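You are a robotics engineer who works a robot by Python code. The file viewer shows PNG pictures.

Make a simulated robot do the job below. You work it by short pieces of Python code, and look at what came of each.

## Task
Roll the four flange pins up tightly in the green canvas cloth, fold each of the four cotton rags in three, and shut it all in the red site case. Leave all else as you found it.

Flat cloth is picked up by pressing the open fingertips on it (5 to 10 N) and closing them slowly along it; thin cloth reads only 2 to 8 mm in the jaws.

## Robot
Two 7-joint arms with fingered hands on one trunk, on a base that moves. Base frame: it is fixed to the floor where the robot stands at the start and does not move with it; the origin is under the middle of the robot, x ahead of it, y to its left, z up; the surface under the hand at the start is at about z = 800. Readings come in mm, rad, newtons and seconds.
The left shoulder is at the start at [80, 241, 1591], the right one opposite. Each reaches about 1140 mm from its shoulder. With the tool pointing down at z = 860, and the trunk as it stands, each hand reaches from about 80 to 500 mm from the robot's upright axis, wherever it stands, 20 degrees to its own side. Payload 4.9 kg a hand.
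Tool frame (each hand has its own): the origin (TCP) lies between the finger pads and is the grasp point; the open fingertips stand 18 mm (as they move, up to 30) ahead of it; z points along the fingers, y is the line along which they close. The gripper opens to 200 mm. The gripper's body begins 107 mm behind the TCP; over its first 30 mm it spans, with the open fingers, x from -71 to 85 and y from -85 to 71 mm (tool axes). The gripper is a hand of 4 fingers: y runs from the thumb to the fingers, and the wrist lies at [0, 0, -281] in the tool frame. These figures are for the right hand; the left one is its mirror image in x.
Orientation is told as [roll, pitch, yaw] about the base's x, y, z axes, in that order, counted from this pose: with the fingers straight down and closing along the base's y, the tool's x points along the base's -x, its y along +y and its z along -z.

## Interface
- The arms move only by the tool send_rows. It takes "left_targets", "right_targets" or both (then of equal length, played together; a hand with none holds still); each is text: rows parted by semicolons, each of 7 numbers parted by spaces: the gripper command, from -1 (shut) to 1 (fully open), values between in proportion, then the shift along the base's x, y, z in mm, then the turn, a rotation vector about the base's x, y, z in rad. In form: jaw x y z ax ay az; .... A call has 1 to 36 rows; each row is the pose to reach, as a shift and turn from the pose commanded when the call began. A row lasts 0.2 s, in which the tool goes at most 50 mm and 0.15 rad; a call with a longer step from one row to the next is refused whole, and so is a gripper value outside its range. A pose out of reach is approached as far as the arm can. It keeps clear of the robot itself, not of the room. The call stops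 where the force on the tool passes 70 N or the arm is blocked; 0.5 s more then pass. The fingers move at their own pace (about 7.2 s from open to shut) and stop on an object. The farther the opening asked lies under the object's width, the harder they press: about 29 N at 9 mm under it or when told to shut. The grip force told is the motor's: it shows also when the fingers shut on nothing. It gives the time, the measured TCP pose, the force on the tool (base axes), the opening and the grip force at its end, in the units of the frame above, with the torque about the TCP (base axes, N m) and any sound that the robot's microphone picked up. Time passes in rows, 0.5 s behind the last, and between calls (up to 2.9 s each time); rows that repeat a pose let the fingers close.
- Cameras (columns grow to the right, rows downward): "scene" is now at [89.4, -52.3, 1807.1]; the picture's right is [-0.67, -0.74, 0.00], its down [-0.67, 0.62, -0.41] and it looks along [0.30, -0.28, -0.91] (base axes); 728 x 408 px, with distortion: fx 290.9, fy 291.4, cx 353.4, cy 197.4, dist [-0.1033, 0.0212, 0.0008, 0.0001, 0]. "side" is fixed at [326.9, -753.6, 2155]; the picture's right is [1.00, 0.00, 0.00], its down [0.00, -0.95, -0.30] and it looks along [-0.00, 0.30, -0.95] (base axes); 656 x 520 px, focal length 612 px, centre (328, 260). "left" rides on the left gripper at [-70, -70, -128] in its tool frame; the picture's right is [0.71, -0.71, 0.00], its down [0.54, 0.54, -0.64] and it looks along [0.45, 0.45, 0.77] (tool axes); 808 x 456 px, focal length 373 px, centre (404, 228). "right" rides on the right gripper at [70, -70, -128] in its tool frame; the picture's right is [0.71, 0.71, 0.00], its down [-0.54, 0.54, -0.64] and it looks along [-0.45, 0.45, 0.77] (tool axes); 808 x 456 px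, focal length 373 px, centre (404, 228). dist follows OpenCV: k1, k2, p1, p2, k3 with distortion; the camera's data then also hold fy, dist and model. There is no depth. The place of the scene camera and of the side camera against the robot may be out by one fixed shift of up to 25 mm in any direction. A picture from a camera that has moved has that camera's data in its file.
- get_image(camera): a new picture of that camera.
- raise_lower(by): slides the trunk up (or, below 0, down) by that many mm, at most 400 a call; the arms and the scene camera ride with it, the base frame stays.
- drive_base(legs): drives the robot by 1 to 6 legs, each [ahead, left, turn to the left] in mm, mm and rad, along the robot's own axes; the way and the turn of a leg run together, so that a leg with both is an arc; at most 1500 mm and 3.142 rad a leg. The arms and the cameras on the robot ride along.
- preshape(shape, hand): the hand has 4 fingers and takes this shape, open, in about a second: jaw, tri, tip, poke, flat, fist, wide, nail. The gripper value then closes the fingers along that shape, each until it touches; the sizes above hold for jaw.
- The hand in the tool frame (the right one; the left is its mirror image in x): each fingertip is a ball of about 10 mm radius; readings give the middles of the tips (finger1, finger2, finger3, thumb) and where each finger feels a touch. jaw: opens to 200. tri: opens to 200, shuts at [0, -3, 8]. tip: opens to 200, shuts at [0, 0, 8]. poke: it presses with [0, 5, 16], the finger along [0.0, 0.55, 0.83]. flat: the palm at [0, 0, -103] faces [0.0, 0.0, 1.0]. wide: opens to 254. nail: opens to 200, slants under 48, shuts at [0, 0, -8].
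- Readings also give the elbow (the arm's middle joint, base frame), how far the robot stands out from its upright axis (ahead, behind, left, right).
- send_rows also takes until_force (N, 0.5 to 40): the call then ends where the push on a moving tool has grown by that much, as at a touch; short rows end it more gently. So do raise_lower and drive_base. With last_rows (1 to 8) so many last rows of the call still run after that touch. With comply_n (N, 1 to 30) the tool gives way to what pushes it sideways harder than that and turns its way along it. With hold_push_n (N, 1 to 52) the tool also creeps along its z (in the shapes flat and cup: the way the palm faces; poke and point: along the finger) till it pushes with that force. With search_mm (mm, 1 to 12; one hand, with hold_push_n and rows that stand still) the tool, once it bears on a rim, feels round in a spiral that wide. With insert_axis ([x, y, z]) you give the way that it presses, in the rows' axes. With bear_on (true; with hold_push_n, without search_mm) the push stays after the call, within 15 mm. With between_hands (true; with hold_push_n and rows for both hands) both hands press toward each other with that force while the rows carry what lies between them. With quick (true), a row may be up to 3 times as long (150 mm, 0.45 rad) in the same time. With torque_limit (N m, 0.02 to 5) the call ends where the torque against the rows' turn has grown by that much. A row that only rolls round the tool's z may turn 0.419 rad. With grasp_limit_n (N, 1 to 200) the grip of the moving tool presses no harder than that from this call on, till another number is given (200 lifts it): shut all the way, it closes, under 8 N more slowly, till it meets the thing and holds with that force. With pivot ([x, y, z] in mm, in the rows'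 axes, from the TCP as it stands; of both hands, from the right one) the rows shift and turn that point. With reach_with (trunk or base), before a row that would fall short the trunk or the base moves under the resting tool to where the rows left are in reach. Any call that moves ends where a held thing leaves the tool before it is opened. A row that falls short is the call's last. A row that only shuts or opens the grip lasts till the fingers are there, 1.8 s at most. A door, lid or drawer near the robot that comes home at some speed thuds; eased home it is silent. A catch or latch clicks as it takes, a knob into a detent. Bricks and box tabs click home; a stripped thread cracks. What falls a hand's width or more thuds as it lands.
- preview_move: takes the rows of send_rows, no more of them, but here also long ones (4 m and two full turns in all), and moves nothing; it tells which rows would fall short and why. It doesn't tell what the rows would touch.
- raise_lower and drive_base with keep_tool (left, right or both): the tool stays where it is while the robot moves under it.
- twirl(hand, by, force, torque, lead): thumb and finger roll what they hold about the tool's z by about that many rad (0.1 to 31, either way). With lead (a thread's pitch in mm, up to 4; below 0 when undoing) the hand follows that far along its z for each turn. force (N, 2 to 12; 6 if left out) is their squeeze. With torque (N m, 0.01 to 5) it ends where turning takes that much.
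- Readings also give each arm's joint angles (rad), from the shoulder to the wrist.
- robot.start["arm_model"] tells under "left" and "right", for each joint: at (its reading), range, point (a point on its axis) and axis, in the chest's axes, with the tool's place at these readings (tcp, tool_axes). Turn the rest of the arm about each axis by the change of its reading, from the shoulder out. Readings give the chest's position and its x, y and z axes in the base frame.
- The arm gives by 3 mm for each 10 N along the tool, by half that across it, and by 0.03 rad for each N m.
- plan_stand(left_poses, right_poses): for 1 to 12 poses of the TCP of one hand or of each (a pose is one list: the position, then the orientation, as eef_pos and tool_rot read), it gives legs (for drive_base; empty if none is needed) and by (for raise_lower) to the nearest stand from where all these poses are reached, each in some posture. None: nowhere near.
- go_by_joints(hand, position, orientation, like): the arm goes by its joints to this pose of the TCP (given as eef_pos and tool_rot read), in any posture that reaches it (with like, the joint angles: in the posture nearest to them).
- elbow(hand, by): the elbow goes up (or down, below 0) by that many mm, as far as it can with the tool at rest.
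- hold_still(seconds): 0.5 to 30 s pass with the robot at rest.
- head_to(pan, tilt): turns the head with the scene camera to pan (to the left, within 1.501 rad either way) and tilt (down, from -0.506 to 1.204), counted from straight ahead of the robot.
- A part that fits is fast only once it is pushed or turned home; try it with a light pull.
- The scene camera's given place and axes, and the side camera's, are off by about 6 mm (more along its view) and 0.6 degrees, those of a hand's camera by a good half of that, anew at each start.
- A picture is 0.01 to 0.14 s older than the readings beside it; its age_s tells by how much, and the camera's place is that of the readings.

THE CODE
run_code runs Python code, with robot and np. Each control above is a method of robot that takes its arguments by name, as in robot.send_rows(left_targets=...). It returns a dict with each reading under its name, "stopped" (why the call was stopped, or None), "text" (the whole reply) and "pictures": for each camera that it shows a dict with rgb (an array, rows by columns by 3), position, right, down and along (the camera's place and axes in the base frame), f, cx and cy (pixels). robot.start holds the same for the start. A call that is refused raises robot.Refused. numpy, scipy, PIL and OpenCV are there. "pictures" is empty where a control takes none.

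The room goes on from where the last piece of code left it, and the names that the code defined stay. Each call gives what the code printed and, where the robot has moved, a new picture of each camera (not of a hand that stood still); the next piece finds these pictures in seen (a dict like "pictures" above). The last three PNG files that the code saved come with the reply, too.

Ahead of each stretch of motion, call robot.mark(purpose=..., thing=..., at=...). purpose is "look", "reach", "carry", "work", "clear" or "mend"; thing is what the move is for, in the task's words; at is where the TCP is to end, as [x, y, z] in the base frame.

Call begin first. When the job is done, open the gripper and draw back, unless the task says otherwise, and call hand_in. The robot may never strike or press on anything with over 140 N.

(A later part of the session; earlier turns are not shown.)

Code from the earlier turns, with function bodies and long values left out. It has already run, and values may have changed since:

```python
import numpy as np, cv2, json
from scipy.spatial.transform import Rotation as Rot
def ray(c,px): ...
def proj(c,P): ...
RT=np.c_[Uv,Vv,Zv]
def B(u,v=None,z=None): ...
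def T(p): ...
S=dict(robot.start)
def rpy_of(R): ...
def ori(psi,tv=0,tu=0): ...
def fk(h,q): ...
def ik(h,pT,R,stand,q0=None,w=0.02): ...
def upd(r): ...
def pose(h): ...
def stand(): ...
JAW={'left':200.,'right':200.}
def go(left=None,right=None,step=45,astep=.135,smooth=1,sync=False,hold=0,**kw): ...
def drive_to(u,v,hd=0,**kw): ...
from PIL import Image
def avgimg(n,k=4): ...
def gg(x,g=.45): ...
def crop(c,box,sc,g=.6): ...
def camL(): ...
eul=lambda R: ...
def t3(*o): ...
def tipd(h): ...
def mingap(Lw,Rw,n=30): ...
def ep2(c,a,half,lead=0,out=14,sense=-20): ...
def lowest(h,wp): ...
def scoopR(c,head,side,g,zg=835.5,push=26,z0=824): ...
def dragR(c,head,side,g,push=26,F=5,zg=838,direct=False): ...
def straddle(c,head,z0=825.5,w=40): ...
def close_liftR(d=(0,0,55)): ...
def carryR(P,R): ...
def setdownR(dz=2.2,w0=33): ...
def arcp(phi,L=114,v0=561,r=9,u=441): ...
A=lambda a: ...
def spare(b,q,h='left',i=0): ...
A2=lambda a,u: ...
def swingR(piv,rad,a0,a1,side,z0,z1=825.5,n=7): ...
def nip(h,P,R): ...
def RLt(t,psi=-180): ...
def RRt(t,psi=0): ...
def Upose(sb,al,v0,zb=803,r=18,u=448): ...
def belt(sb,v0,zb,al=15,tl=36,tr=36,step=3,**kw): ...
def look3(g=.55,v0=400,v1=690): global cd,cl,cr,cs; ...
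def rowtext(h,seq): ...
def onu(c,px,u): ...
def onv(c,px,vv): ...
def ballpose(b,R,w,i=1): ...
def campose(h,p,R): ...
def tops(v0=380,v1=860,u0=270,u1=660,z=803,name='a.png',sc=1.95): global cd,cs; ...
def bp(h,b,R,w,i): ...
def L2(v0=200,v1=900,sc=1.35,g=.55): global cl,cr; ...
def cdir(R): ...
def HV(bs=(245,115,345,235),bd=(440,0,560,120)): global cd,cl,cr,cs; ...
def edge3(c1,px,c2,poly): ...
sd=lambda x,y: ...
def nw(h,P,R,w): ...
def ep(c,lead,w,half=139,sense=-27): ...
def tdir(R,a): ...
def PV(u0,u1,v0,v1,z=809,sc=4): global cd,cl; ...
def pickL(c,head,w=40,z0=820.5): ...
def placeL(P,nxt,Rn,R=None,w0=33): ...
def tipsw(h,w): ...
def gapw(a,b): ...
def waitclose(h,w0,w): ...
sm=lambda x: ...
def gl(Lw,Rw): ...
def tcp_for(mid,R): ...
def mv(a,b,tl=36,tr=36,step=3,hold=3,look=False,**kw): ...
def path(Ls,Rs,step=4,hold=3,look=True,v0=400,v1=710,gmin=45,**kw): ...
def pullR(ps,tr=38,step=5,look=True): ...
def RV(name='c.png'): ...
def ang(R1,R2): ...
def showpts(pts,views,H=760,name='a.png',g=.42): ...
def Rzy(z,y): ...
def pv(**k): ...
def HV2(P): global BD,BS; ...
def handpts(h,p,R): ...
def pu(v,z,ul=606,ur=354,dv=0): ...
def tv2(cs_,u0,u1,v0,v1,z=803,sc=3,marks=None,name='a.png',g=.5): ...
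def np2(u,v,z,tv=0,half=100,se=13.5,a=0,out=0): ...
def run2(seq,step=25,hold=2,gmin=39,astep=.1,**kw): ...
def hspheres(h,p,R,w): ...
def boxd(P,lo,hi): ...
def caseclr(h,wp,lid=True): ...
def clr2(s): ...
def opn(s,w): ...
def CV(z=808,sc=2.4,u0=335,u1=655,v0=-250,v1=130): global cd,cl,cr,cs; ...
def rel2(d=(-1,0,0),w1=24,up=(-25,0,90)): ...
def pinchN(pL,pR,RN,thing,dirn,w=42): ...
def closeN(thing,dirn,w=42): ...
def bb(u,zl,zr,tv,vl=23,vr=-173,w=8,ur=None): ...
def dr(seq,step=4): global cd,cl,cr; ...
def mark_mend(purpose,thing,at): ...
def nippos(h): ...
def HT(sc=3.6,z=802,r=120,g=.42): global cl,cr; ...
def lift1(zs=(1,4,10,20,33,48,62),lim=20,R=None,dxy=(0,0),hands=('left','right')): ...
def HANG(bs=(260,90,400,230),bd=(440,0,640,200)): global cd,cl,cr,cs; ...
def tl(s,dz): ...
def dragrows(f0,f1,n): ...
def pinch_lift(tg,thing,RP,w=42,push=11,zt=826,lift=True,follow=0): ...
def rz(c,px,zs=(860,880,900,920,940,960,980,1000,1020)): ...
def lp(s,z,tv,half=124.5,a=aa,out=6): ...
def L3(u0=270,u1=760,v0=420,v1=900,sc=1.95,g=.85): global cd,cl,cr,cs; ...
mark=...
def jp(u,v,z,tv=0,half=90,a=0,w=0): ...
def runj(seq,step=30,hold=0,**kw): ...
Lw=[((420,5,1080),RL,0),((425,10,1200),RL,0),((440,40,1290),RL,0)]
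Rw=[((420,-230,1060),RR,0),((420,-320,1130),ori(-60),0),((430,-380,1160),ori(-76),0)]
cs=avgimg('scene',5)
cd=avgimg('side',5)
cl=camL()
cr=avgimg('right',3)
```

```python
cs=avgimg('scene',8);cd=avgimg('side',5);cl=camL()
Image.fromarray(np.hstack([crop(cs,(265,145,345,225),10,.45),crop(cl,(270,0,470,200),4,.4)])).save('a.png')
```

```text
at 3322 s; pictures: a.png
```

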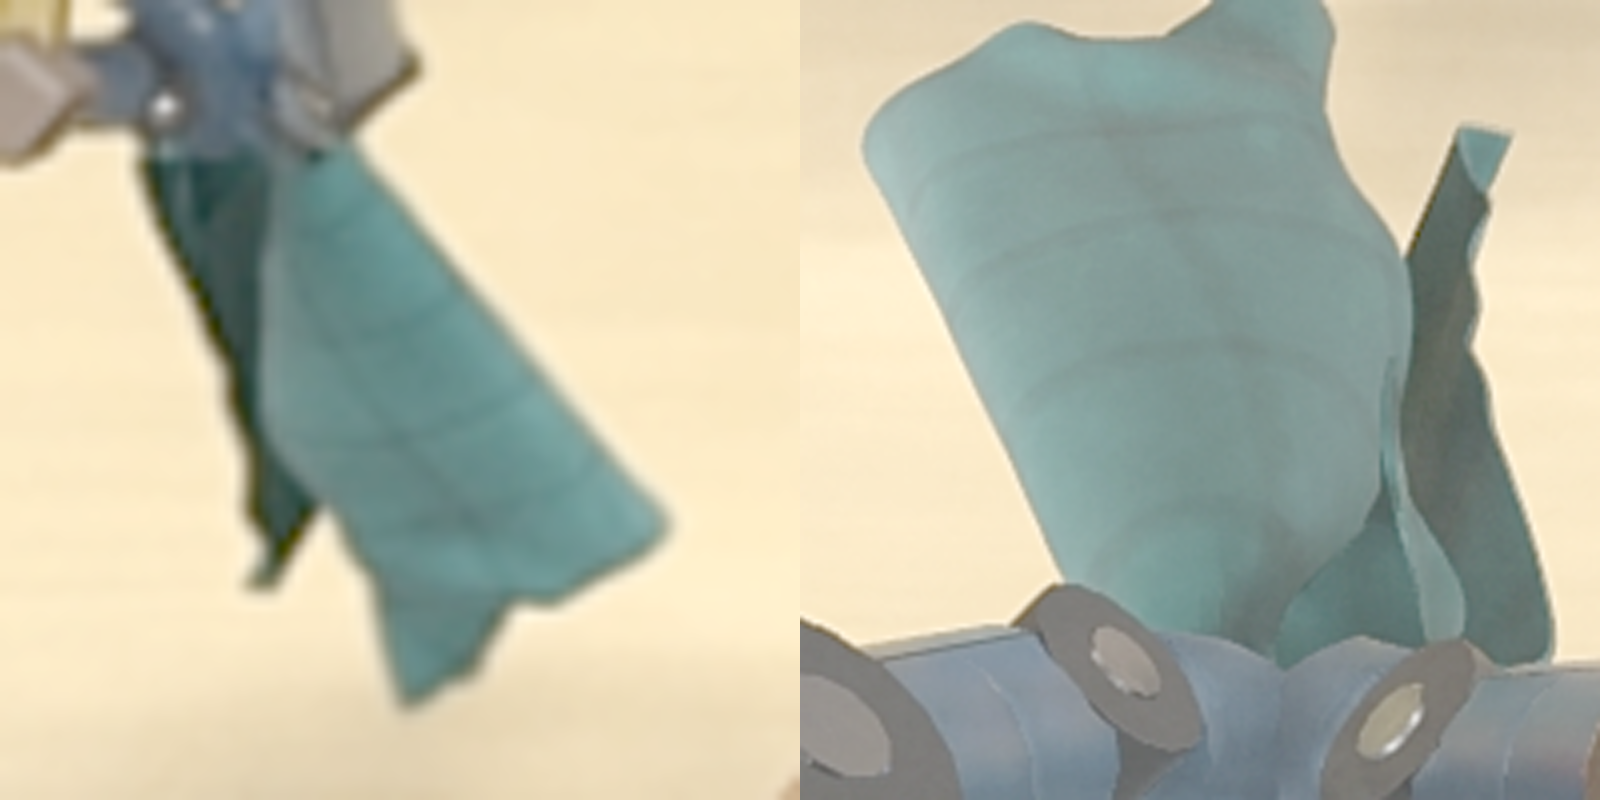

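```python
def sp_(x,y): return (cs,(265+x/10,145+y/10))
def lp__(x,y): return (cl,(270+(x-800)/4,y/4))
t3(sp_(250,588),lp__(1512,133))
t3(sp_(408,710),lp__(1270,-35))
t3(sp_(668,528),lp__(865,140))
t3(sp_(550,603),lp__(1025,22))
t3(sp_(515,603),lp__(1130,40))
print(nippos('left'))
rz(cs,(305.8,216),zs=(1000,1020,1040,1060,1080,1100))
```

```text
[ 426.  812. 1039.] [5.2, 5.2]
[ 395.  760. 1022.] [0.6, 0.6]
[ 418.  679. 1093.] [2.6, 2.6]
[ 397.  712. 1088.] [2.5, 2.5]
[ 405.  728. 1067.] [5.7, 5.7]
[ 444.1  765.3 1284.2]
(305.8, 216) [[404, 763, 1000], [396, 760, 1020], [387, 756, 1040], [379, 753, 1060], [370, 749, 1080], [362, 746, 1100]]
at 3322 s; pictures: none, as the robot has not moved
```

```python
st=stand()
q0=np.array(S['right_joint angles'])
def armpts(h,q,st):
    Rc=RT@Rot.from_euler('z',st[2],degrees=True).as_matrix();pc=B(st[0],st[1],st[3])
    a,b,pts=fk(h,q);return T(np.vstack([pts[[1,3,5]],a])@Rc.T+pc),Rc@b
for P,R in (((420,540,1060),ori(-60,-20,65)),((420,540,1060),ori(-90,-20,65)),((430,480,1100),ori(-76,-30,30))):
  for like in ([-0.78,1.194,2.159,2.023,-0.941,-1.271,-0.696],[1.53,0.8,-1.57,1.76,0.8,-1.7,-1.4],[0.5,0.8,-0.5,2,0.3,-1.5,-1.3],q0):
    q,e,el=ik('right',P,R,st,q0=like)
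    print(P,np.round(q,2),round(e,1),el.round())
print(armpts('right',q0,st)[0].round())
```

```text
(420, 540, 1060) [-0.7  1.4  2.5  2.  -0.7 -2.  -2.1] 50.6 [ 378.  615. 1475.]
(420, 540, 1060) [ 1.8  0.8 -2.4  2.   1.5 -0.6 -0.3] 0.0 [ -17.   81. 1258.]
(420, 540, 1060) [ 0.8 -0.4 -0.4  2.   1.  -1.7 -0.6] 0.0 [ -51.  479. 1173.]
(420, 540, 1060) [-1.7  0.6  2.4  2.   0.8 -2.  -0.9] 0.0 [  27.  588. 1211.]
(420, 540, 1060) [-0.7  1.4  2.5  2.  -0.7 -2.  -1.6] 50.6 [ 378.  615. 1475.]
(420, 540, 1060) [ 1.8  0.8 -2.4  2.   1.5 -0.6  0.2] 0.0 [ -17.   81. 1258.]
(420, 540, 1060) [ 0.8 -0.4 -0.4  2.   1.  -1.7 -0.1] 0.0 [ -53.  473. 1172.]
(420, 540, 1060) [-0.7  1.4  2.5  2.  -0.7 -2.  -1.6] 50.6 [ 378.  615. 1475.]
(430, 480, 1100) [-1.2  1.3  2.4  2.4 -0.2 -1.7 -1.6] 0.0 [ 205.  745. 1437.]
(430, 480, 1100) [ 1.8  0.8 -2.3  2.4  0.5 -1.1  0.7] 0.0 [ -16.   83. 1257.]
(430, 480, 1100) [ 1.  -0.5 -0.7  2.4  0.3 -1.6 -0.5] 0.0 [ -60.  553. 1202.]
(430, 480, 1100) [-1.3  1.1  2.3  2.4 -0.1 -1.8 -1.4] 0.0 [ 158.  743. 1394.]
[[  25.  368. 1602.]
 [ 194.  644. 1290.]
 [ 431.  340. 1444.]
 [ 433.  341. 1164.]]
at 3322 s; pictures: none, as the robot has not moved
```

```python
P,R=(420,520,1070),ori(-60,-20,60)
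for like in ([1.53,0.8,-1.57,1.76,0.8,-1.7,-1.4],[1.2,0.1,-1.0,2,1.0,-1.5,-.5]):
    q1,e,el=ik('right',P,R,st,q0=like,w=.05);print(np.round(q1,2),e,el.round())
    for f_ in np.linspace(0,1,9):
        pts,Rm=armpts('right',q0+(q1-q0)*f_,st);print(round(f_,2),pts[1:].round().astype(int).tolist())
```

```text
[ 1.8  0.8 -2.3  2.1  1.4 -0.7 -0.1] 0.004579607929496039 [ -19.   69. 1270.]
0.0 [[194, 644, 1290], [431, 340, 1444], [433, 341, 1164]]
0.12 [[289, 576, 1305], [466, 312, 1572], [623, 270, 1344]]
0.25 [[352, 482, 1316], [469, 308, 1674], [717, 245, 1559]]
0.38 [[376, 375, 1321], [470, 329, 1723], [748, 301, 1702]]
0.5 [[359, 266, 1320], [485, 356, 1705], [762, 399, 1703]]
0.62 [[304, 170, 1311], [504, 360, 1621], [757, 470, 1568]]
0.75 [[216, 98, 1298], [499, 334, 1489], [698, 489, 1366]]
0.88 [[103, 61, 1283], [440, 298, 1338], [574, 490, 1184]]
1.0 [[-19, 69, 1270], [324, 292, 1202], [420, 520, 1070]]
[ 1.1 -0.4 -0.6  2.1  0.9 -1.8 -0.7] 0.00125584413923789 [ -26.  513. 1180.]
0.0 [[194, 644, 1290], [431, 340, 1444], [433, 341, 1164]]
0.12 [[236, 555, 1252], [445, 280, 1482], [512, 245, 1212]]
0.25 [[237, 466, 1219], [446, 236, 1494], [550, 176, 1240]]
0.38 [[204, 394, 1191], [438, 203, 1475], [556, 141, 1228]]
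0.5 [[146, 350, 1170], [421, 180, 1429], [536, 141, 1176]]
0.62 [[78, 344, 1156], [393, 172, 1364], [492, 182, 1102]]
0.75 [[16, 374, 1153], [358, 187, 1294], [442, 269, 1039]]
0.88 [[-22, 435, 1160], [330, 229, 1235], [411, 391, 1021]]
1.0 [[-26, 513, 1180], [324, 292, 1202], [420, 520, 1070]]
at 3322 s; pictures: none, as the robot has not moved
```

```python
mark('mend','teal cotton rag',[450,500,1070])
upd(robot.preshape(shape='tip',hand='right'));JAW['right']=200
Rw=[((470,430,1100),ori(-70,-25,15),120),((460,500,1070),ori(-62,-35,40),60)]
print(pv(right=Rw))
r=go(right=Rw,step=30,astep=.12,quiet=True)
print(T(S['right_elbow']),S['right_joint angles'])
```

```text
OK
[ 165.3  725.3 1365. ] [-1.278, 1.086, 2.398, 2.257, 0.133, -1.792, -1.559]
at 3326 s; pictures: scene, right, side
```

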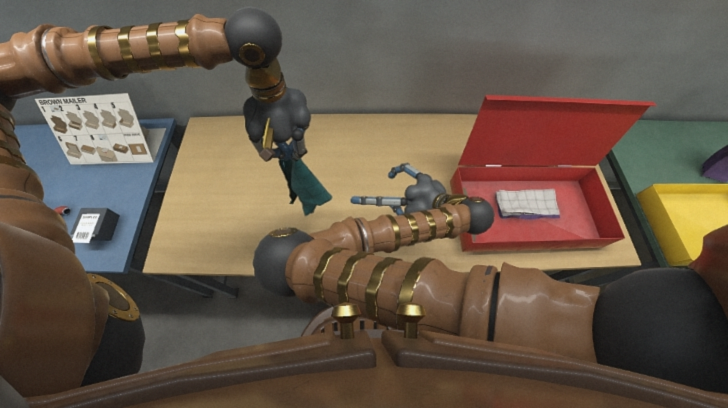

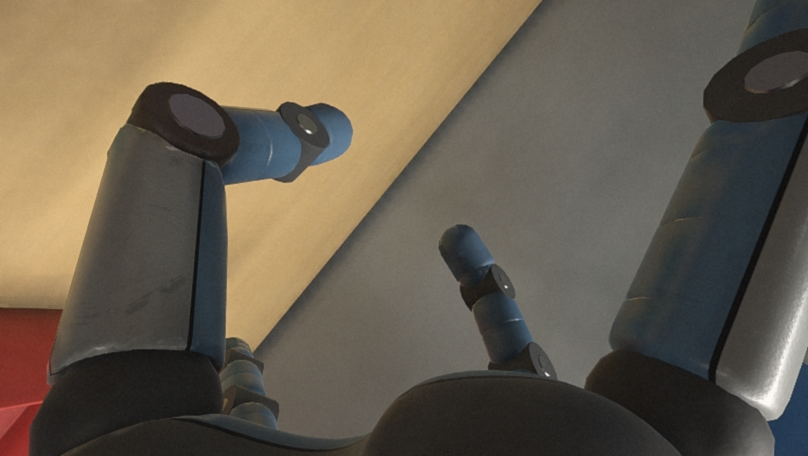

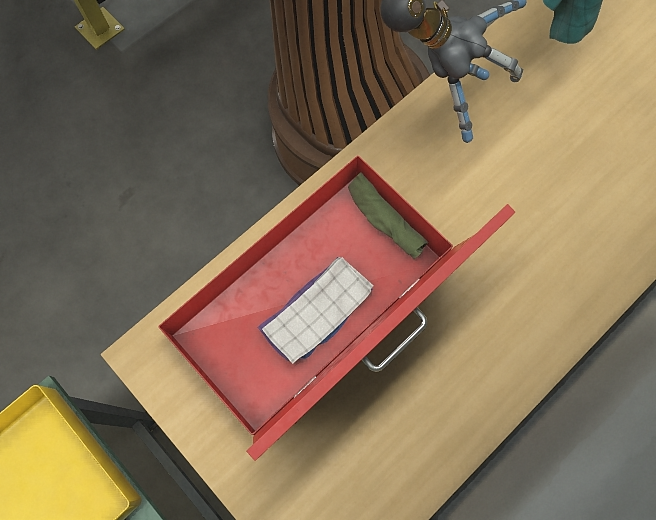

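```python
upd(robot.elbow(hand='right',by=-300))
print(T(S['right_elbow']),S['right_joint angles'])
```

```text
[ -18.8  619.8 1232. ] [-1.861, 0.67, 2.431, 2.253, 0.468, -1.592, -0.937]
at 3328 s; pictures: scene, side
```

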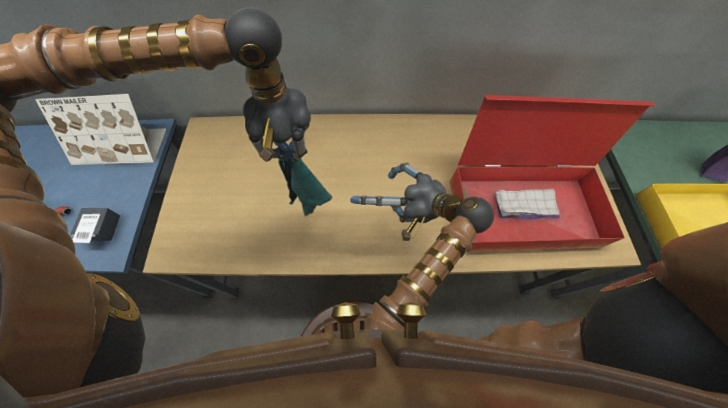

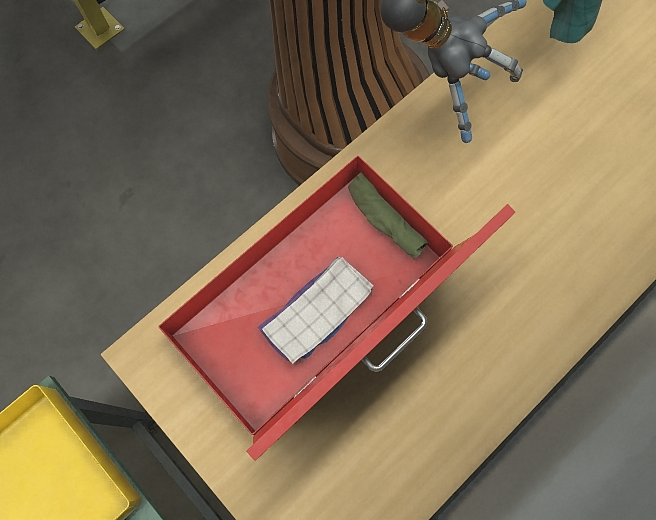

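```python
q0=np.array(S['right_joint angles']);p0=T(pose('right')[0])
res=[]
for P in ((420,540,1060),(380,560,1040),(450,520,1100)):
 for R_,nm in ((ori(-60,-20,60),'a'),(ori(-45,-40,45),'b'),(ori(-100,-20,60),'c')):
  for like in ([1.53,0.8,-1.57,1.76,0.8,-1.7,-1.4],[-1.5,-0.8,1.6,2.1,1.2,-1,-.5],[-1.8,-0.4,2.0,2.1,1.0,-1.2,-.5]):
    q1,e,el=ik('right',P,R_,st,q0=like,w=.05)
    if e>2: continue
    dev=0;zmin=9999
    for f_ in np.linspace(0,1,15):
        pts,Rm=armpts('right',q0+(q1-q0)*f_,st);dev=max(dev,np.linalg.norm(pts[3]-(p0+(np.array(P)-p0)*f_)));zmin=min(zmin,pts[3][2])
    print(P,nm,np.round(q1,2).tolist(),el.round(),round(dev),round(zmin))
```

```text
(420, 540, 1060) a [1.82, 0.76, -2.35, 2.07, 1.34, -0.66, -0.12] [ -16.   83. 1257.] 737 1060
(420, 540, 1060) a [-1.23, -0.69, 0.78, 2.07, 1.32, -0.75, -0.16] [ -35.  110. 1239.] 282 1060
(420, 540, 1060) a [-1.2, -0.67, 0.78, 2.07, 1.31, -0.78, -0.17] [ -41.  119. 1234.] 280 1060
(420, 540, 1060) b [-0.91, -0.65, 0.41, 2.25, 0.41, -0.65, 0.03] [-111.  167. 1224.] 317 1060
(420, 540, 1060) b [-0.99, -0.68, 0.44, 2.25, 0.35, -0.63, 0.12] [ -98.  147. 1230.] 315 1060
(420, 540, 1060) c [1.82, 0.76, -2.35, 2.07, 1.34, -0.66, 0.57] [ -16.   83. 1257.] 737 1060
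(420, 540, 1060) c [-1.15, -0.64, 0.77, 2.07, 1.3, -0.82, 0.51] [ -49.  133. 1226.] 278 1060
(420, 540, 1060) c [-1.17, -0.65, 0.77, 2.07, 1.3, -0.81, 0.52] [ -46.  128. 1229.] 279 1060
(380, 560, 1040) a [1.82, 0.8, -2.48, 2.09, 1.28, -0.53, -0.09] [ -24.   71. 1269.] 775 1040
(380, 560, 1040) a [-1.21, -0.74, 0.65, 2.09, 1.27, -0.63, -0.15] [ -50.   98. 1250.] 310 1040
(380, 560, 1040) a [-1.19, -0.73, 0.65, 2.09, 1.27, -0.64, -0.16] [ -53.  102. 1248.] 309 1040
(380, 560, 1040) b [-0.76, -0.68, 0.23, 2.25, 0.33, -0.59, -0.01] [-150.  187. 1229.] 343 1040
(380, 560, 1040) c [1.82, 0.8, -2.48, 2.09, 1.28, -0.53, 0.61] [ -24.   71. 1269.] 774 1040
(380, 560, 1040) c [-1.07, -0.68, 0.62, 2.09, 1.25, -0.74, 0.49] [ -75.  133. 1232.] 305 1040
(380, 560, 1040) c [-1.13, -0.7, 0.63, 2.09, 1.26, -0.7, 0.51] [ -66.  119. 1239.] 307 1040
(450, 520, 1100) a [1.82, 0.71, -2.21, 2.1, 1.35, -0.8, -0.09] [ -10.   93. 1248.] 695 1073
(450, 520, 1100) a [-1.29, -0.68, 0.93, 2.1, 1.34, -0.84, -0.1] [ -16.  105. 1240.] 255 1073
(450, 520, 1100) a [-1.22, -0.63, 0.92, 2.1, 1.32, -0.91, -0.13] [ -27.  128. 1226.] 251 1073
(450, 520, 1100) b [1.82, 0.79, -2.46, 2.3, 0.28, -0.64, 0.44] [ -23.   74. 1266.] 748 1073
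(450, 520, 1100) b [-1.0, -0.64, 0.57, 2.3, 0.49, -0.75, 0.03] [ -85.  155. 1222.] 291 1073
(450, 520, 1100) b [-1.08, -0.67, 0.6, 2.3, 0.45, -0.72, 0.11] [ -73.  135. 1230.] 290 1073
(450, 520, 1100) c [1.47, -0.5, -0.87, 2.1, 0.73, -1.96, -0.02] [  39.  559. 1196.] 321 1030
(450, 520, 1100) c [-1.23, -0.64, 0.92, 2.1, 1.32, -0.9, 0.58] [ -25.  124. 1228.] 252 1073
(450, 520, 1100) c [-1.16, -0.59, 0.91, 2.1, 1.3, -0.97, 0.55] [ -34.  147. 1215.] 248 1073
at 3328 s; pictures: none, as the robot has not moved
```

```python
P,R_=(440,540,1080),ori(-100,-20,60)
q1,e,el=ik('right',P,R_,st,q0=[-1.5,-0.6,1.2,2.1,1.2,-1,.3],w=.05);print(np.round(q1,2),el.round())
for f_ in np.linspace(0,1,9):
    pts,Rm=armpts('right',q0+(q1-q0)*f_,st)
    wp=(pts[3],Rm,60)
    print(round(f_,2),pts[1:].round().astype(int).tolist(),{k:round(v) for k,v in caseclr('right',wp).items() if k in('left','lid','skirt','front')})
```

```text
[-1.2 -0.7  0.9  2.1  1.3 -0.8  0.6] [ -25.  123. 1229.]
0.0 [[-20, 617, 1231], [295, 348, 1249], [457, 496, 1073]] {'front': 226, 'left': 168, 'lid': 192, 'skirt': 178}
0.12 [[18, 564, 1198], [350, 332, 1288], [544, 476, 1146]] {'front': 284, 'left': 212, 'lid': 128, 'skirt': 117}
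0.25 [[45, 503, 1174], [389, 324, 1323], [598, 476, 1213]] {'front': 343, 'left': 268, 'lid': 109, 'skirt': 104}
0.38 [[62, 437, 1160], [416, 325, 1346], [623, 492, 1258]] {'front': 387, 'left': 313, 'lid': 126, 'skirt': 123}
0.5 [[67, 368, 1155], [430, 331, 1353], [625, 517, 1273]] {'front': 406, 'left': 332, 'lid': 156, 'skirt': 153}
0.62 [[61, 300, 1159], [432, 337, 1341], [606, 541, 1257]] {'front': 397, 'left': 323, 'lid': 190, 'skirt': 186}
0.75 [[42, 235, 1173], [420, 339, 1310], [569, 556, 1214]] {'front': 363, 'left': 296, 'lid': 219, 'skirt': 208}
0.88 [[13, 175, 1196], [392, 330, 1265], [514, 556, 1151]] {'front': 307, 'left': 261, 'lid': 240, 'skirt': 227}
1.0 [[-25, 123, 1229], [344, 312, 1212], [440, 540, 1080]] {'front': 229, 'left': 222, 'lid': 268, 'skirt': 253}
at 3328 s; pictures: none, as the robot has not moved
```

```python
def rproj(P,R,X):
    o=B(np.array(P,float))+R@np.array([70,-70,-128.]);rt=R@np.array([.707,.707,0]);dn=R@np.array([-.544,.544,-.64]);al=R@np.array([-.452,.452,.77])
    d=B(np.array(X,float))-o;return int(404+373*d@rt/(d@al)),int(228+373*d@dn/(d@al))
Xs=[(395,760,1022),(426,812,1039),(418,679,1093),(450,760,935),(444,765,1200)]
for P in ((400,540,1030),(420,530,1050)):
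  for a in ((-100,-20,60),(-100,0,65),(-135,-10,60),(-60,0,70),(-45,10,70),(-135,0,65)):
    R_=ori(*a);q1,e,el=ik('right',P,R_,st,q0=[-1.5,-0.6,1.2,2.1,1.2,-1,.3],w=.05)
    print(P,a,[rproj(P,R_,X) for X in Xs],round(e),np.round(q1,1).tolist())
```

```text
(400, 540, 1030) (-100, -20, 60) [(405, -139), (462, -183), (543, -113), (389, 3), (883, -539)] 0 [-1.2, -0.7, 0.7, 2.0, 1.3, -0.7, 0.4]
(400, 540, 1030) (-100, 0, 65) [(465, -35), (520, -60), (568, -44), (450, 81), (851, -341)] 0 [-1.4, -0.6, 1.0, 1.8, 1.6, -1.2, 0.3]
(400, 540, 1030) (-135, -10, 60) [(344, -90), (382, -169), (409, -161), (412, 22), (510, -999)] 0 [-1.2, -0.6, 0.8, 2.0, 1.4, -1.0, 1.0]
(400, 540, 1030) (-60, 0, 70) [(481, 38), (513, 51), (571, 97), (403, 111), (738, 63)] 0 [-1.3, -0.5, 1.0, 1.8, 1.7, -1.2, -0.5]
(400, 540, 1030) (-45, 10, 70) [(477, 103), (500, 125), (553, 165), (390, 151), (682, 176)] 0 [-1.5, -0.5, 1.2, 1.7, 1.7, -1.4, -0.8]
(400, 540, 1030) (-135, 0, 65) [(396, -57), (439, -125), (444, -131), (458, 48), (561, -780)] 0 [-1.4, -0.6, 1.0, 1.8, 1.6, -1.2, 0.9]
(420, 530, 1050) (-100, -20, 60) [(359, -147), (419, -189), (476, -124), (358, -4), (778, -536)] 0 [-1.2, -0.7, 0.8, 2.0, 1.3, -0.8, 0.5]
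(420, 530, 1050) (-100, 0, 65) [(431, -38), (486, -61), (511, -46), (424, 75), (758, -320)] 0 [-1.4, -0.6, 1.1, 1.8, 1.6, -1.2, 0.3]
(420, 530, 1050) (-135, -10, 60) [(316, -66), (351, -140), (359, -118), (388, 33), (408, -771)] 0 [-1.3, -0.6, 0.9, 2.0, 1.4, -1.0, 1.0]
(420, 530, 1050) (-60, 0, 70) [(456, 13), (492, 29), (539, 65), (383, 90), (707, 34)] 0 [-1.4, -0.5, 1.1, 1.8, 1.7, -1.3, -0.5]
(420, 530, 1050) (-45, 10, 70) [(460, 77), (484, 102), (530, 131), (376, 128), (661, 147)] 0 [-1.6, -0.5, 1.3, 1.7, 1.7, -1.5, -0.7]
(420, 530, 1050) (-135, 0, 65) [(371, -35), (411, -98), (400, -89), (434, 59), (474, -604)] 0 [-1.4, -0.6, 1.1, 1.8, 1.6, -1.2, 0.9]
at 3328 s; pictures: none, as the robot has not moved
```

```python
P,R_=(410,550,1060),ori(-55,0,75)
q1,e,el=ik('right',P,R_,st,q0=[-1.5,-0.7,1.2,1.9,1.6,-1,-.5],w=.05);print(np.round(q1,2),el.round(),[rproj(P,R_,X) for X in Xs])
mark('mend','teal cotton rag',P)
try:
    r=robot.go_by_joints(hand='right',position=[float(x) for x in B(np.array(P,float))],orientation=[float(x) for x in rpy_of(R_)],like=[float(x) for x in q1]);upd(r);print(r['text'][:300])
except robot.Refused as e: print('refused',e)
print(T(S['right_elbow']),S['right_joint angles'],T(pose('right')[0]))
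```

```text
[-1.4 -0.6  1.   1.8  1.8 -1.1 -0.6] [  31.  134. 1219.] [(421, 43), (454, 59), (502, 104), (345, 111), (649, 81)]
time: 3333.3
left_eef_pos: [859.7, 202.4, 1290.1]
left_tool_rot: [-0.005, 0.005, 3.129]
left_force: [1.0, 1.2, -2.2]
left_wrist_torque: [-0.03, 0.38, 0.04]
left_width: 10.1
left_grasp_force: 25.4
left_shape: jaw
left_fingertips: [[-9.1, 2.0, 7.5], [5.0, 11.7, 5.6], [11.3, 0.3, 0.8], [-0.1, -8.0, 6.5
[  18.   149.1 1210. ] [-1.374, -0.555, 1.03, 1.775, 1.794, -1.194, -0.613] [ 409.4  548.4 1059.9]
at 3333 s; pictures: scene, right, side
```

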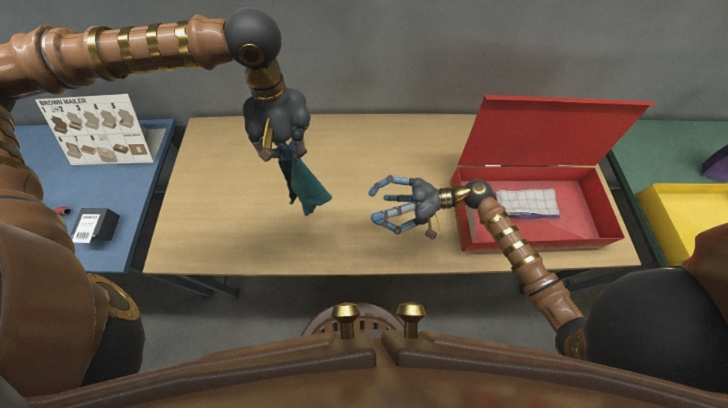

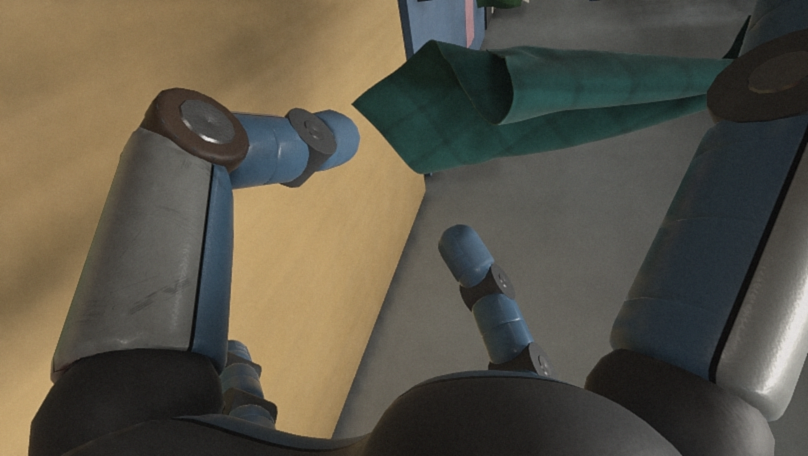

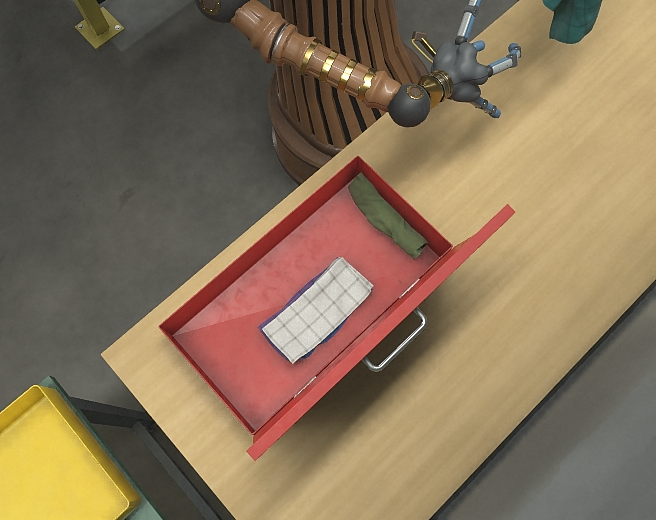

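```python
cs=avgimg('scene',8);cd=avgimg('side',5);cl=camL();cr=avgimg('right',8)
a=crop(cr,(330,0,630,200),5,.4);a=np.rot90(a,1).copy()
b=crop(cs,(265,145,345,225),10,.45)
b=np.vstack([b,crop(cd,(526,0,626,70),8,.45),np.zeros((140,800,3),np.uint8)])
Image.fromarray(np.hstack([a,b])).save('a.png');print(a.shape)
```

```text
(1500, 1000, 3)
at 3333 s; pictures: a.png
```

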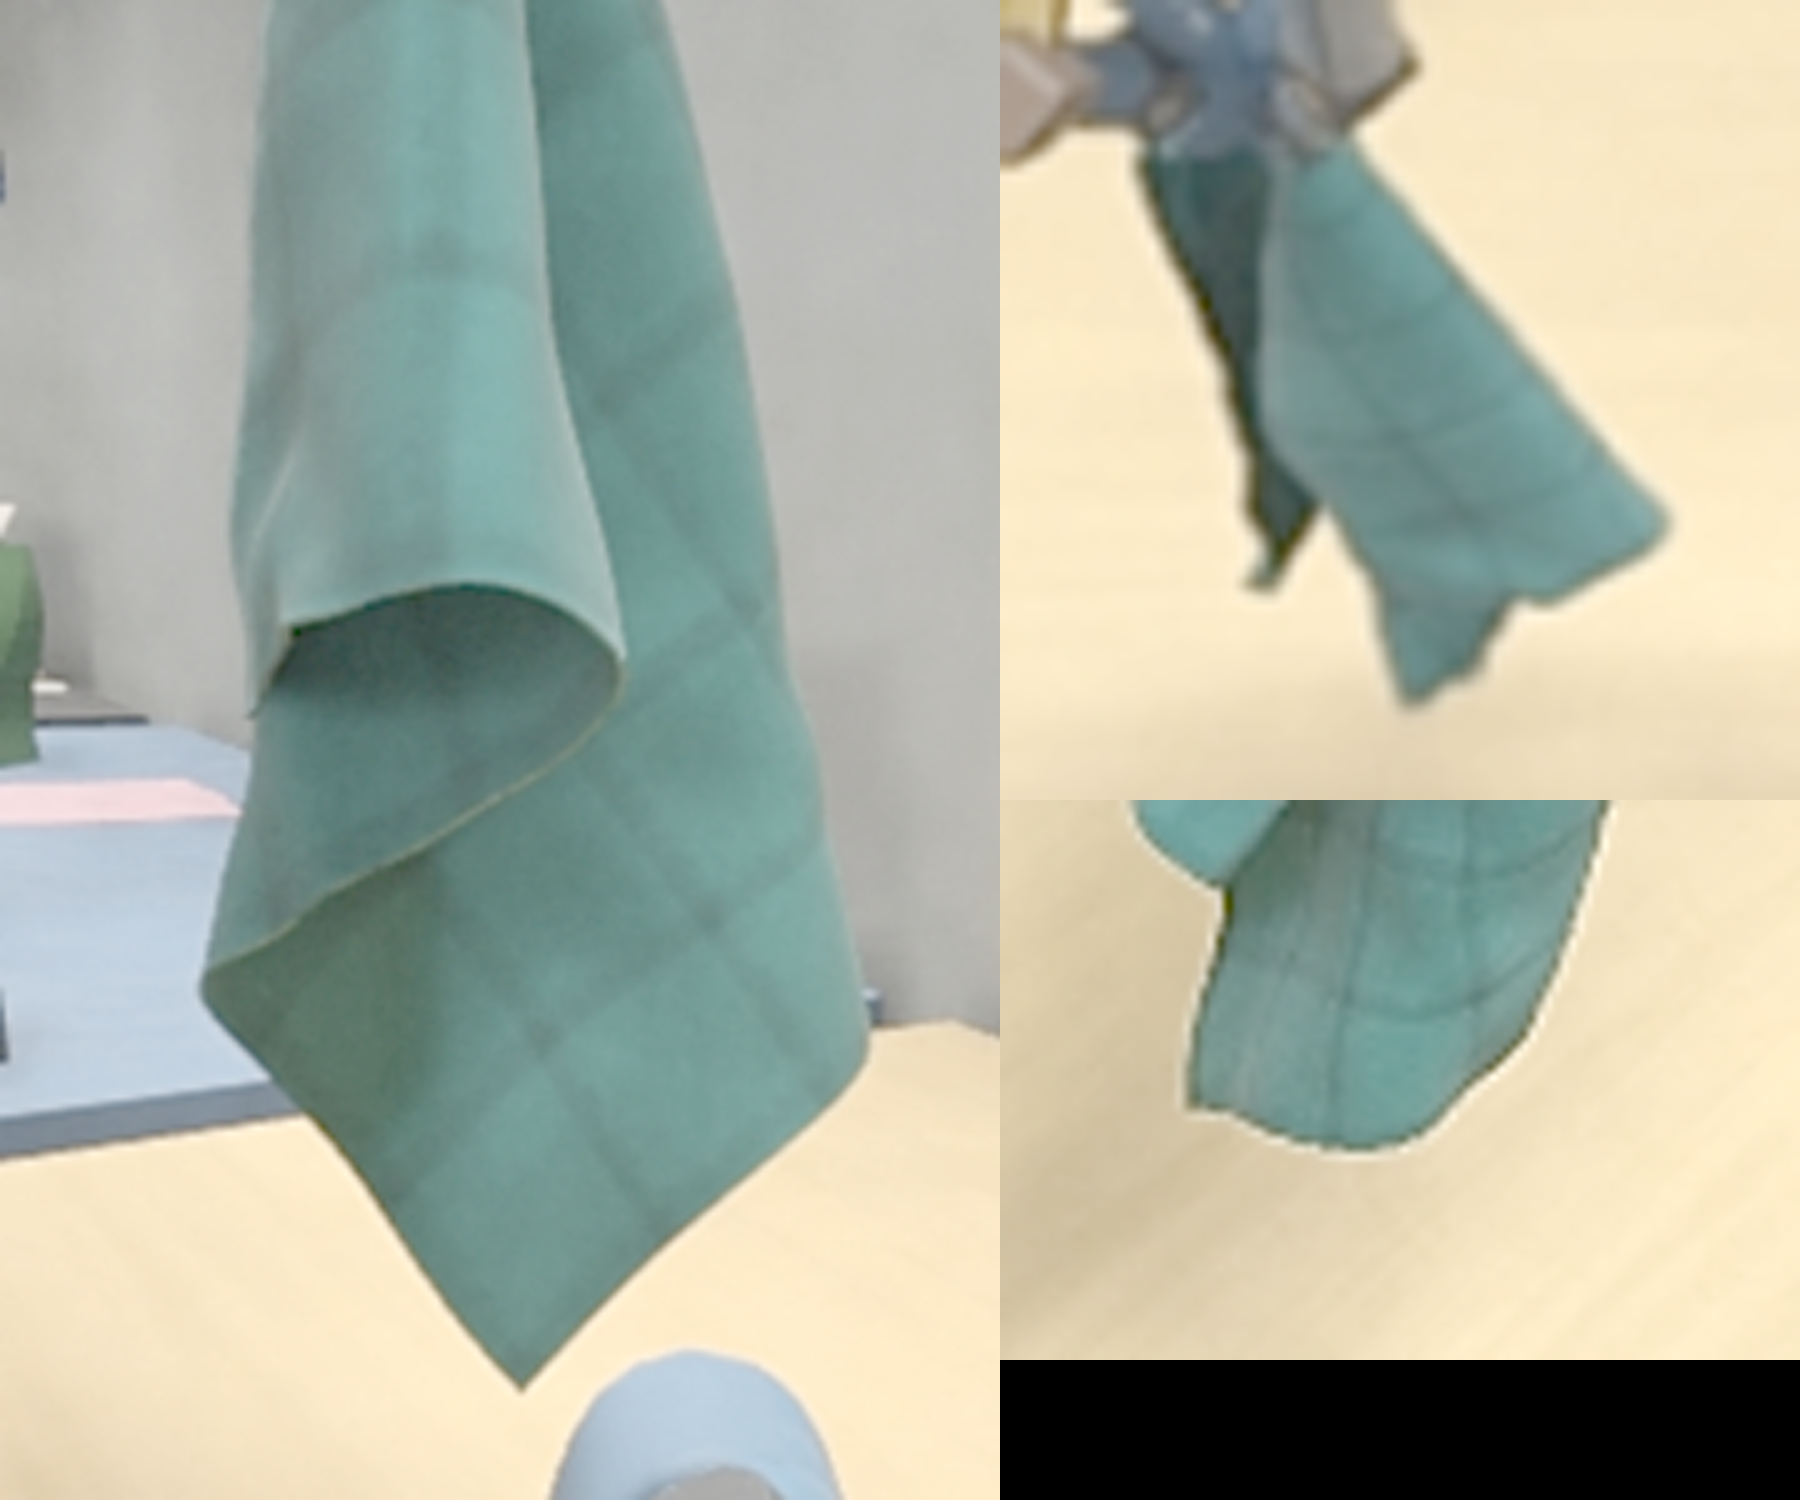

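```python
def rp__(X,Y): return (cr,(330+(1499-Y)/5,X/5))
def epi(obs,c2,ds=range(250,460,15)):
    c,px=obs;o=np.array(c['position']);d=np.array(ray(c,px)).ravel()[:3];d=d/np.linalg.norm(d)
    return [(T(o+d*s).round().astype(int).tolist(),np.array(proj(c2,o+d*s)).ravel()[:2]) for s in ds]
imS=crop(cs,(265,145,345,225),10,.45).copy();imL=crop(cl,(270,0,470,200),4,.4).copy()
for (X,Y),col in (((252,715),(255,0,0)),((292,628),(0,0,255)),((205,985),(255,0,255)),((520,1390),(0,0,0)),((625,665),(255,128,0))):
    L=epi(rp__(X,Y),cs);print((X,Y),[l[0] for l in L][::2])
    for i,l in enumerate(L): cv2.circle(imS,(int((l[1][0]-265)*10),int((l[1][1]-145)*10)),5 if i%2==0 else 2,col,-1)
    for i,l in enumerate(epi(rp__(X,Y),cl)): cv2.circle(imL,(int((l[1][0]-270)*4),int((l[1][1])*4)),5 if i%2==0 else 2,col,-1)
Image.fromarray(np.hstack([imS,imL])).save('a.png')
```

```text
(252, 715) [[381, 668, 1084], [390, 697, 1081], [398, 725, 1078], [406, 754, 1075], [415, 783, 1072], [423, 811, 1069], [432, 840, 1066]]
(292, 628) [[387, 667, 1094], [396, 696, 1093], [405, 724, 1091], [414, 753, 1089], [423, 781, 1087], [432, 810, 1085], [441, 839, 1083]]
(205, 985) [[372, 665, 1053], [379, 693, 1046], [387, 722, 1040], [394, 750, 1033], [401, 778, 1026], [408, 807, 1019], [416, 835, 1013]]
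(520, 1390) [[397, 639, 1003], [407, 664, 990], [417, 689, 978], [427, 714, 965], [437, 739, 952], [447, 765, 939], [458, 790, 926]]
(625, 665) [[422, 653, 1091], [435, 680, 1089], [448, 707, 1086], [462, 733, 1084], [475, 760, 1082], [488, 787, 1079], [501, 814, 1077]]
at 3333 s; pictures: a.png
```

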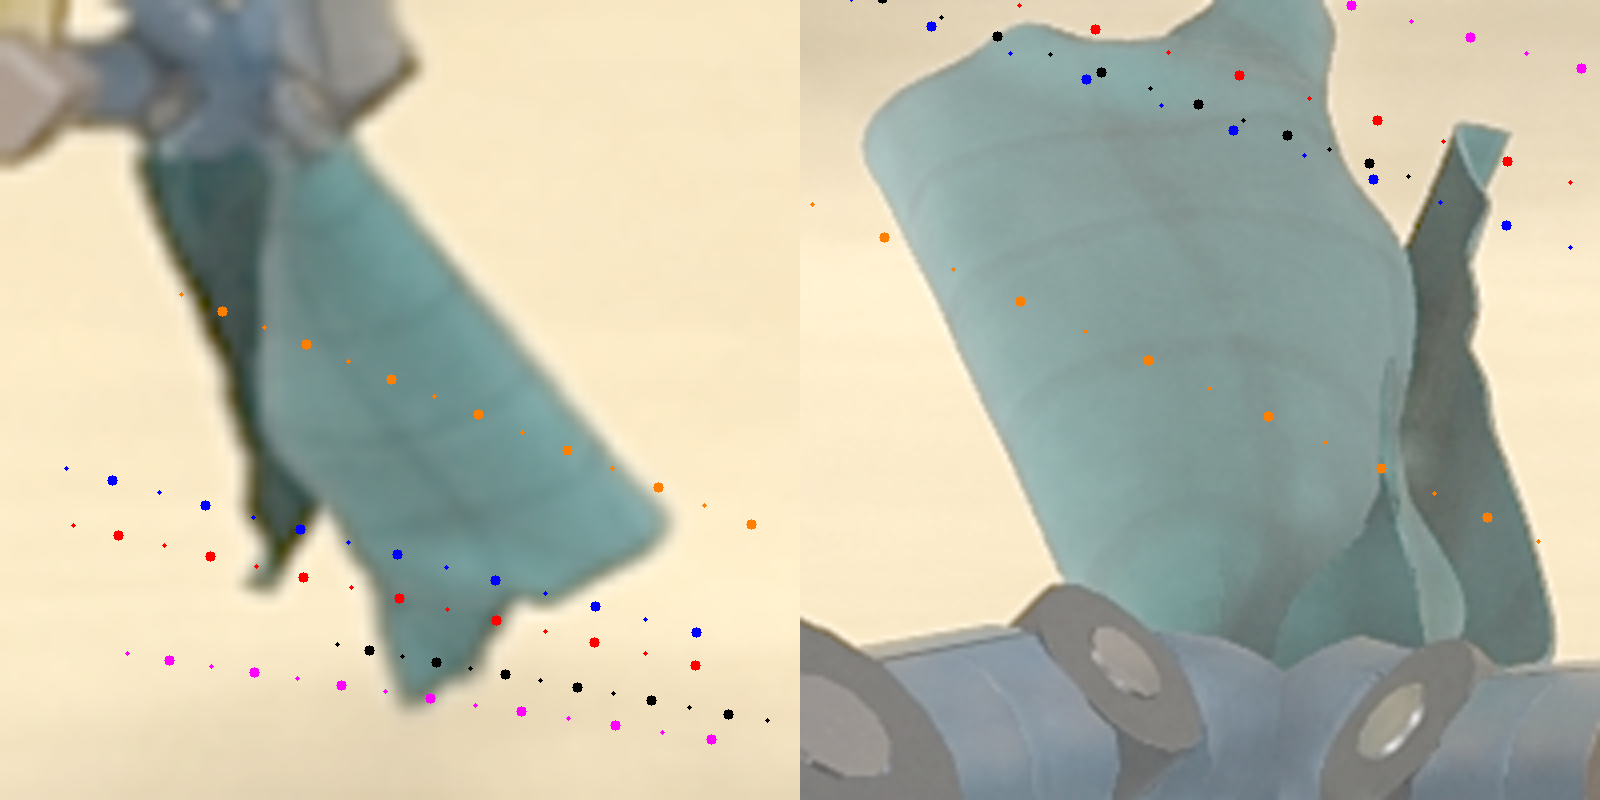

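```python
print(S["left joints allow a turn about the tool's z of"],S['left_joint angles'])
Lw=[((450,765,1290),ori(-80),0),((460,765,1290),ori(-25),0)]
print(pv(left=Lw))
```

```text
[3.665, 0.0] [0.88, 1.546, -1.635, 2.328, 1.504, -1.546, 0.686]
OK
at 3333 s; pictures: scene, side
```

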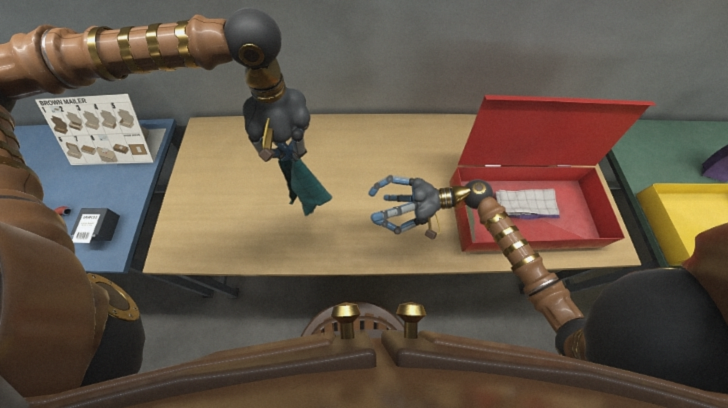

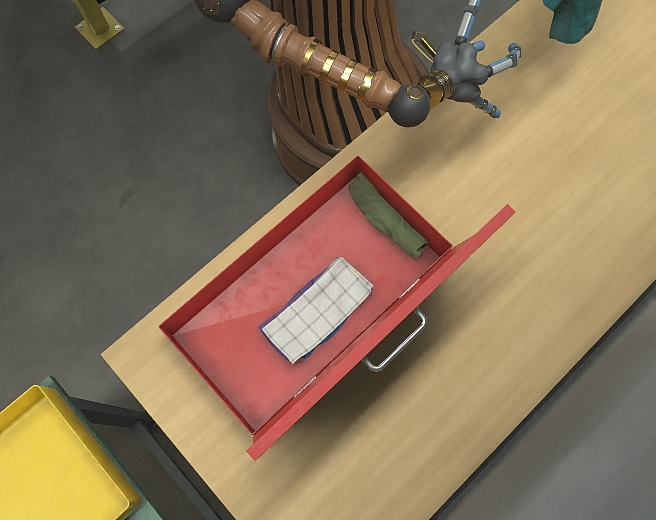

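```python
mark('mend','teal cotton rag',[460,765,1290])
r=go(left=Lw,step=30,astep=.11,hold=6,quiet=True)
print(S['left_joint angles'],tipd('left'),T(pose('left')[0]))
def HG2(bs=(255,135,345,225),br=(330,0,630,200)):
    global cs,cd,cl,cr
    cs=avgimg('scene',8);cd=avgimg('side',5);cl=camL();cr=avgimg('right',8)
    a=np.rot90(crop(cr,br,4,.4),1).copy()
    b=crop(cs,bs,800/(bs[2]-bs[0]),.45);c=crop(cd,(516,0,636,60),800/120,.45)
    b=np.vstack([b,c]);H=max(a.shape[0],b.shape[0]);pad=lambda x:np.vstack([x,np.zeros((H-x.shape[0],x.shape[1],3),np.uint8)])
    Image.fromarray(np.hstack([pad(a),pad(b)])).save('a.png')
    Image.fromarray(crop(cl,(250,0,550,220),4,.4)).save('b.png')
HG2()
```

```text
[0.88, 1.475, -1.595, 2.281, 1.48, -1.613, 2.536] 20.8 [ 459.2  766.  1290.1]
at 3340 s; pictures: scene, left, side, a.png, b.png
```

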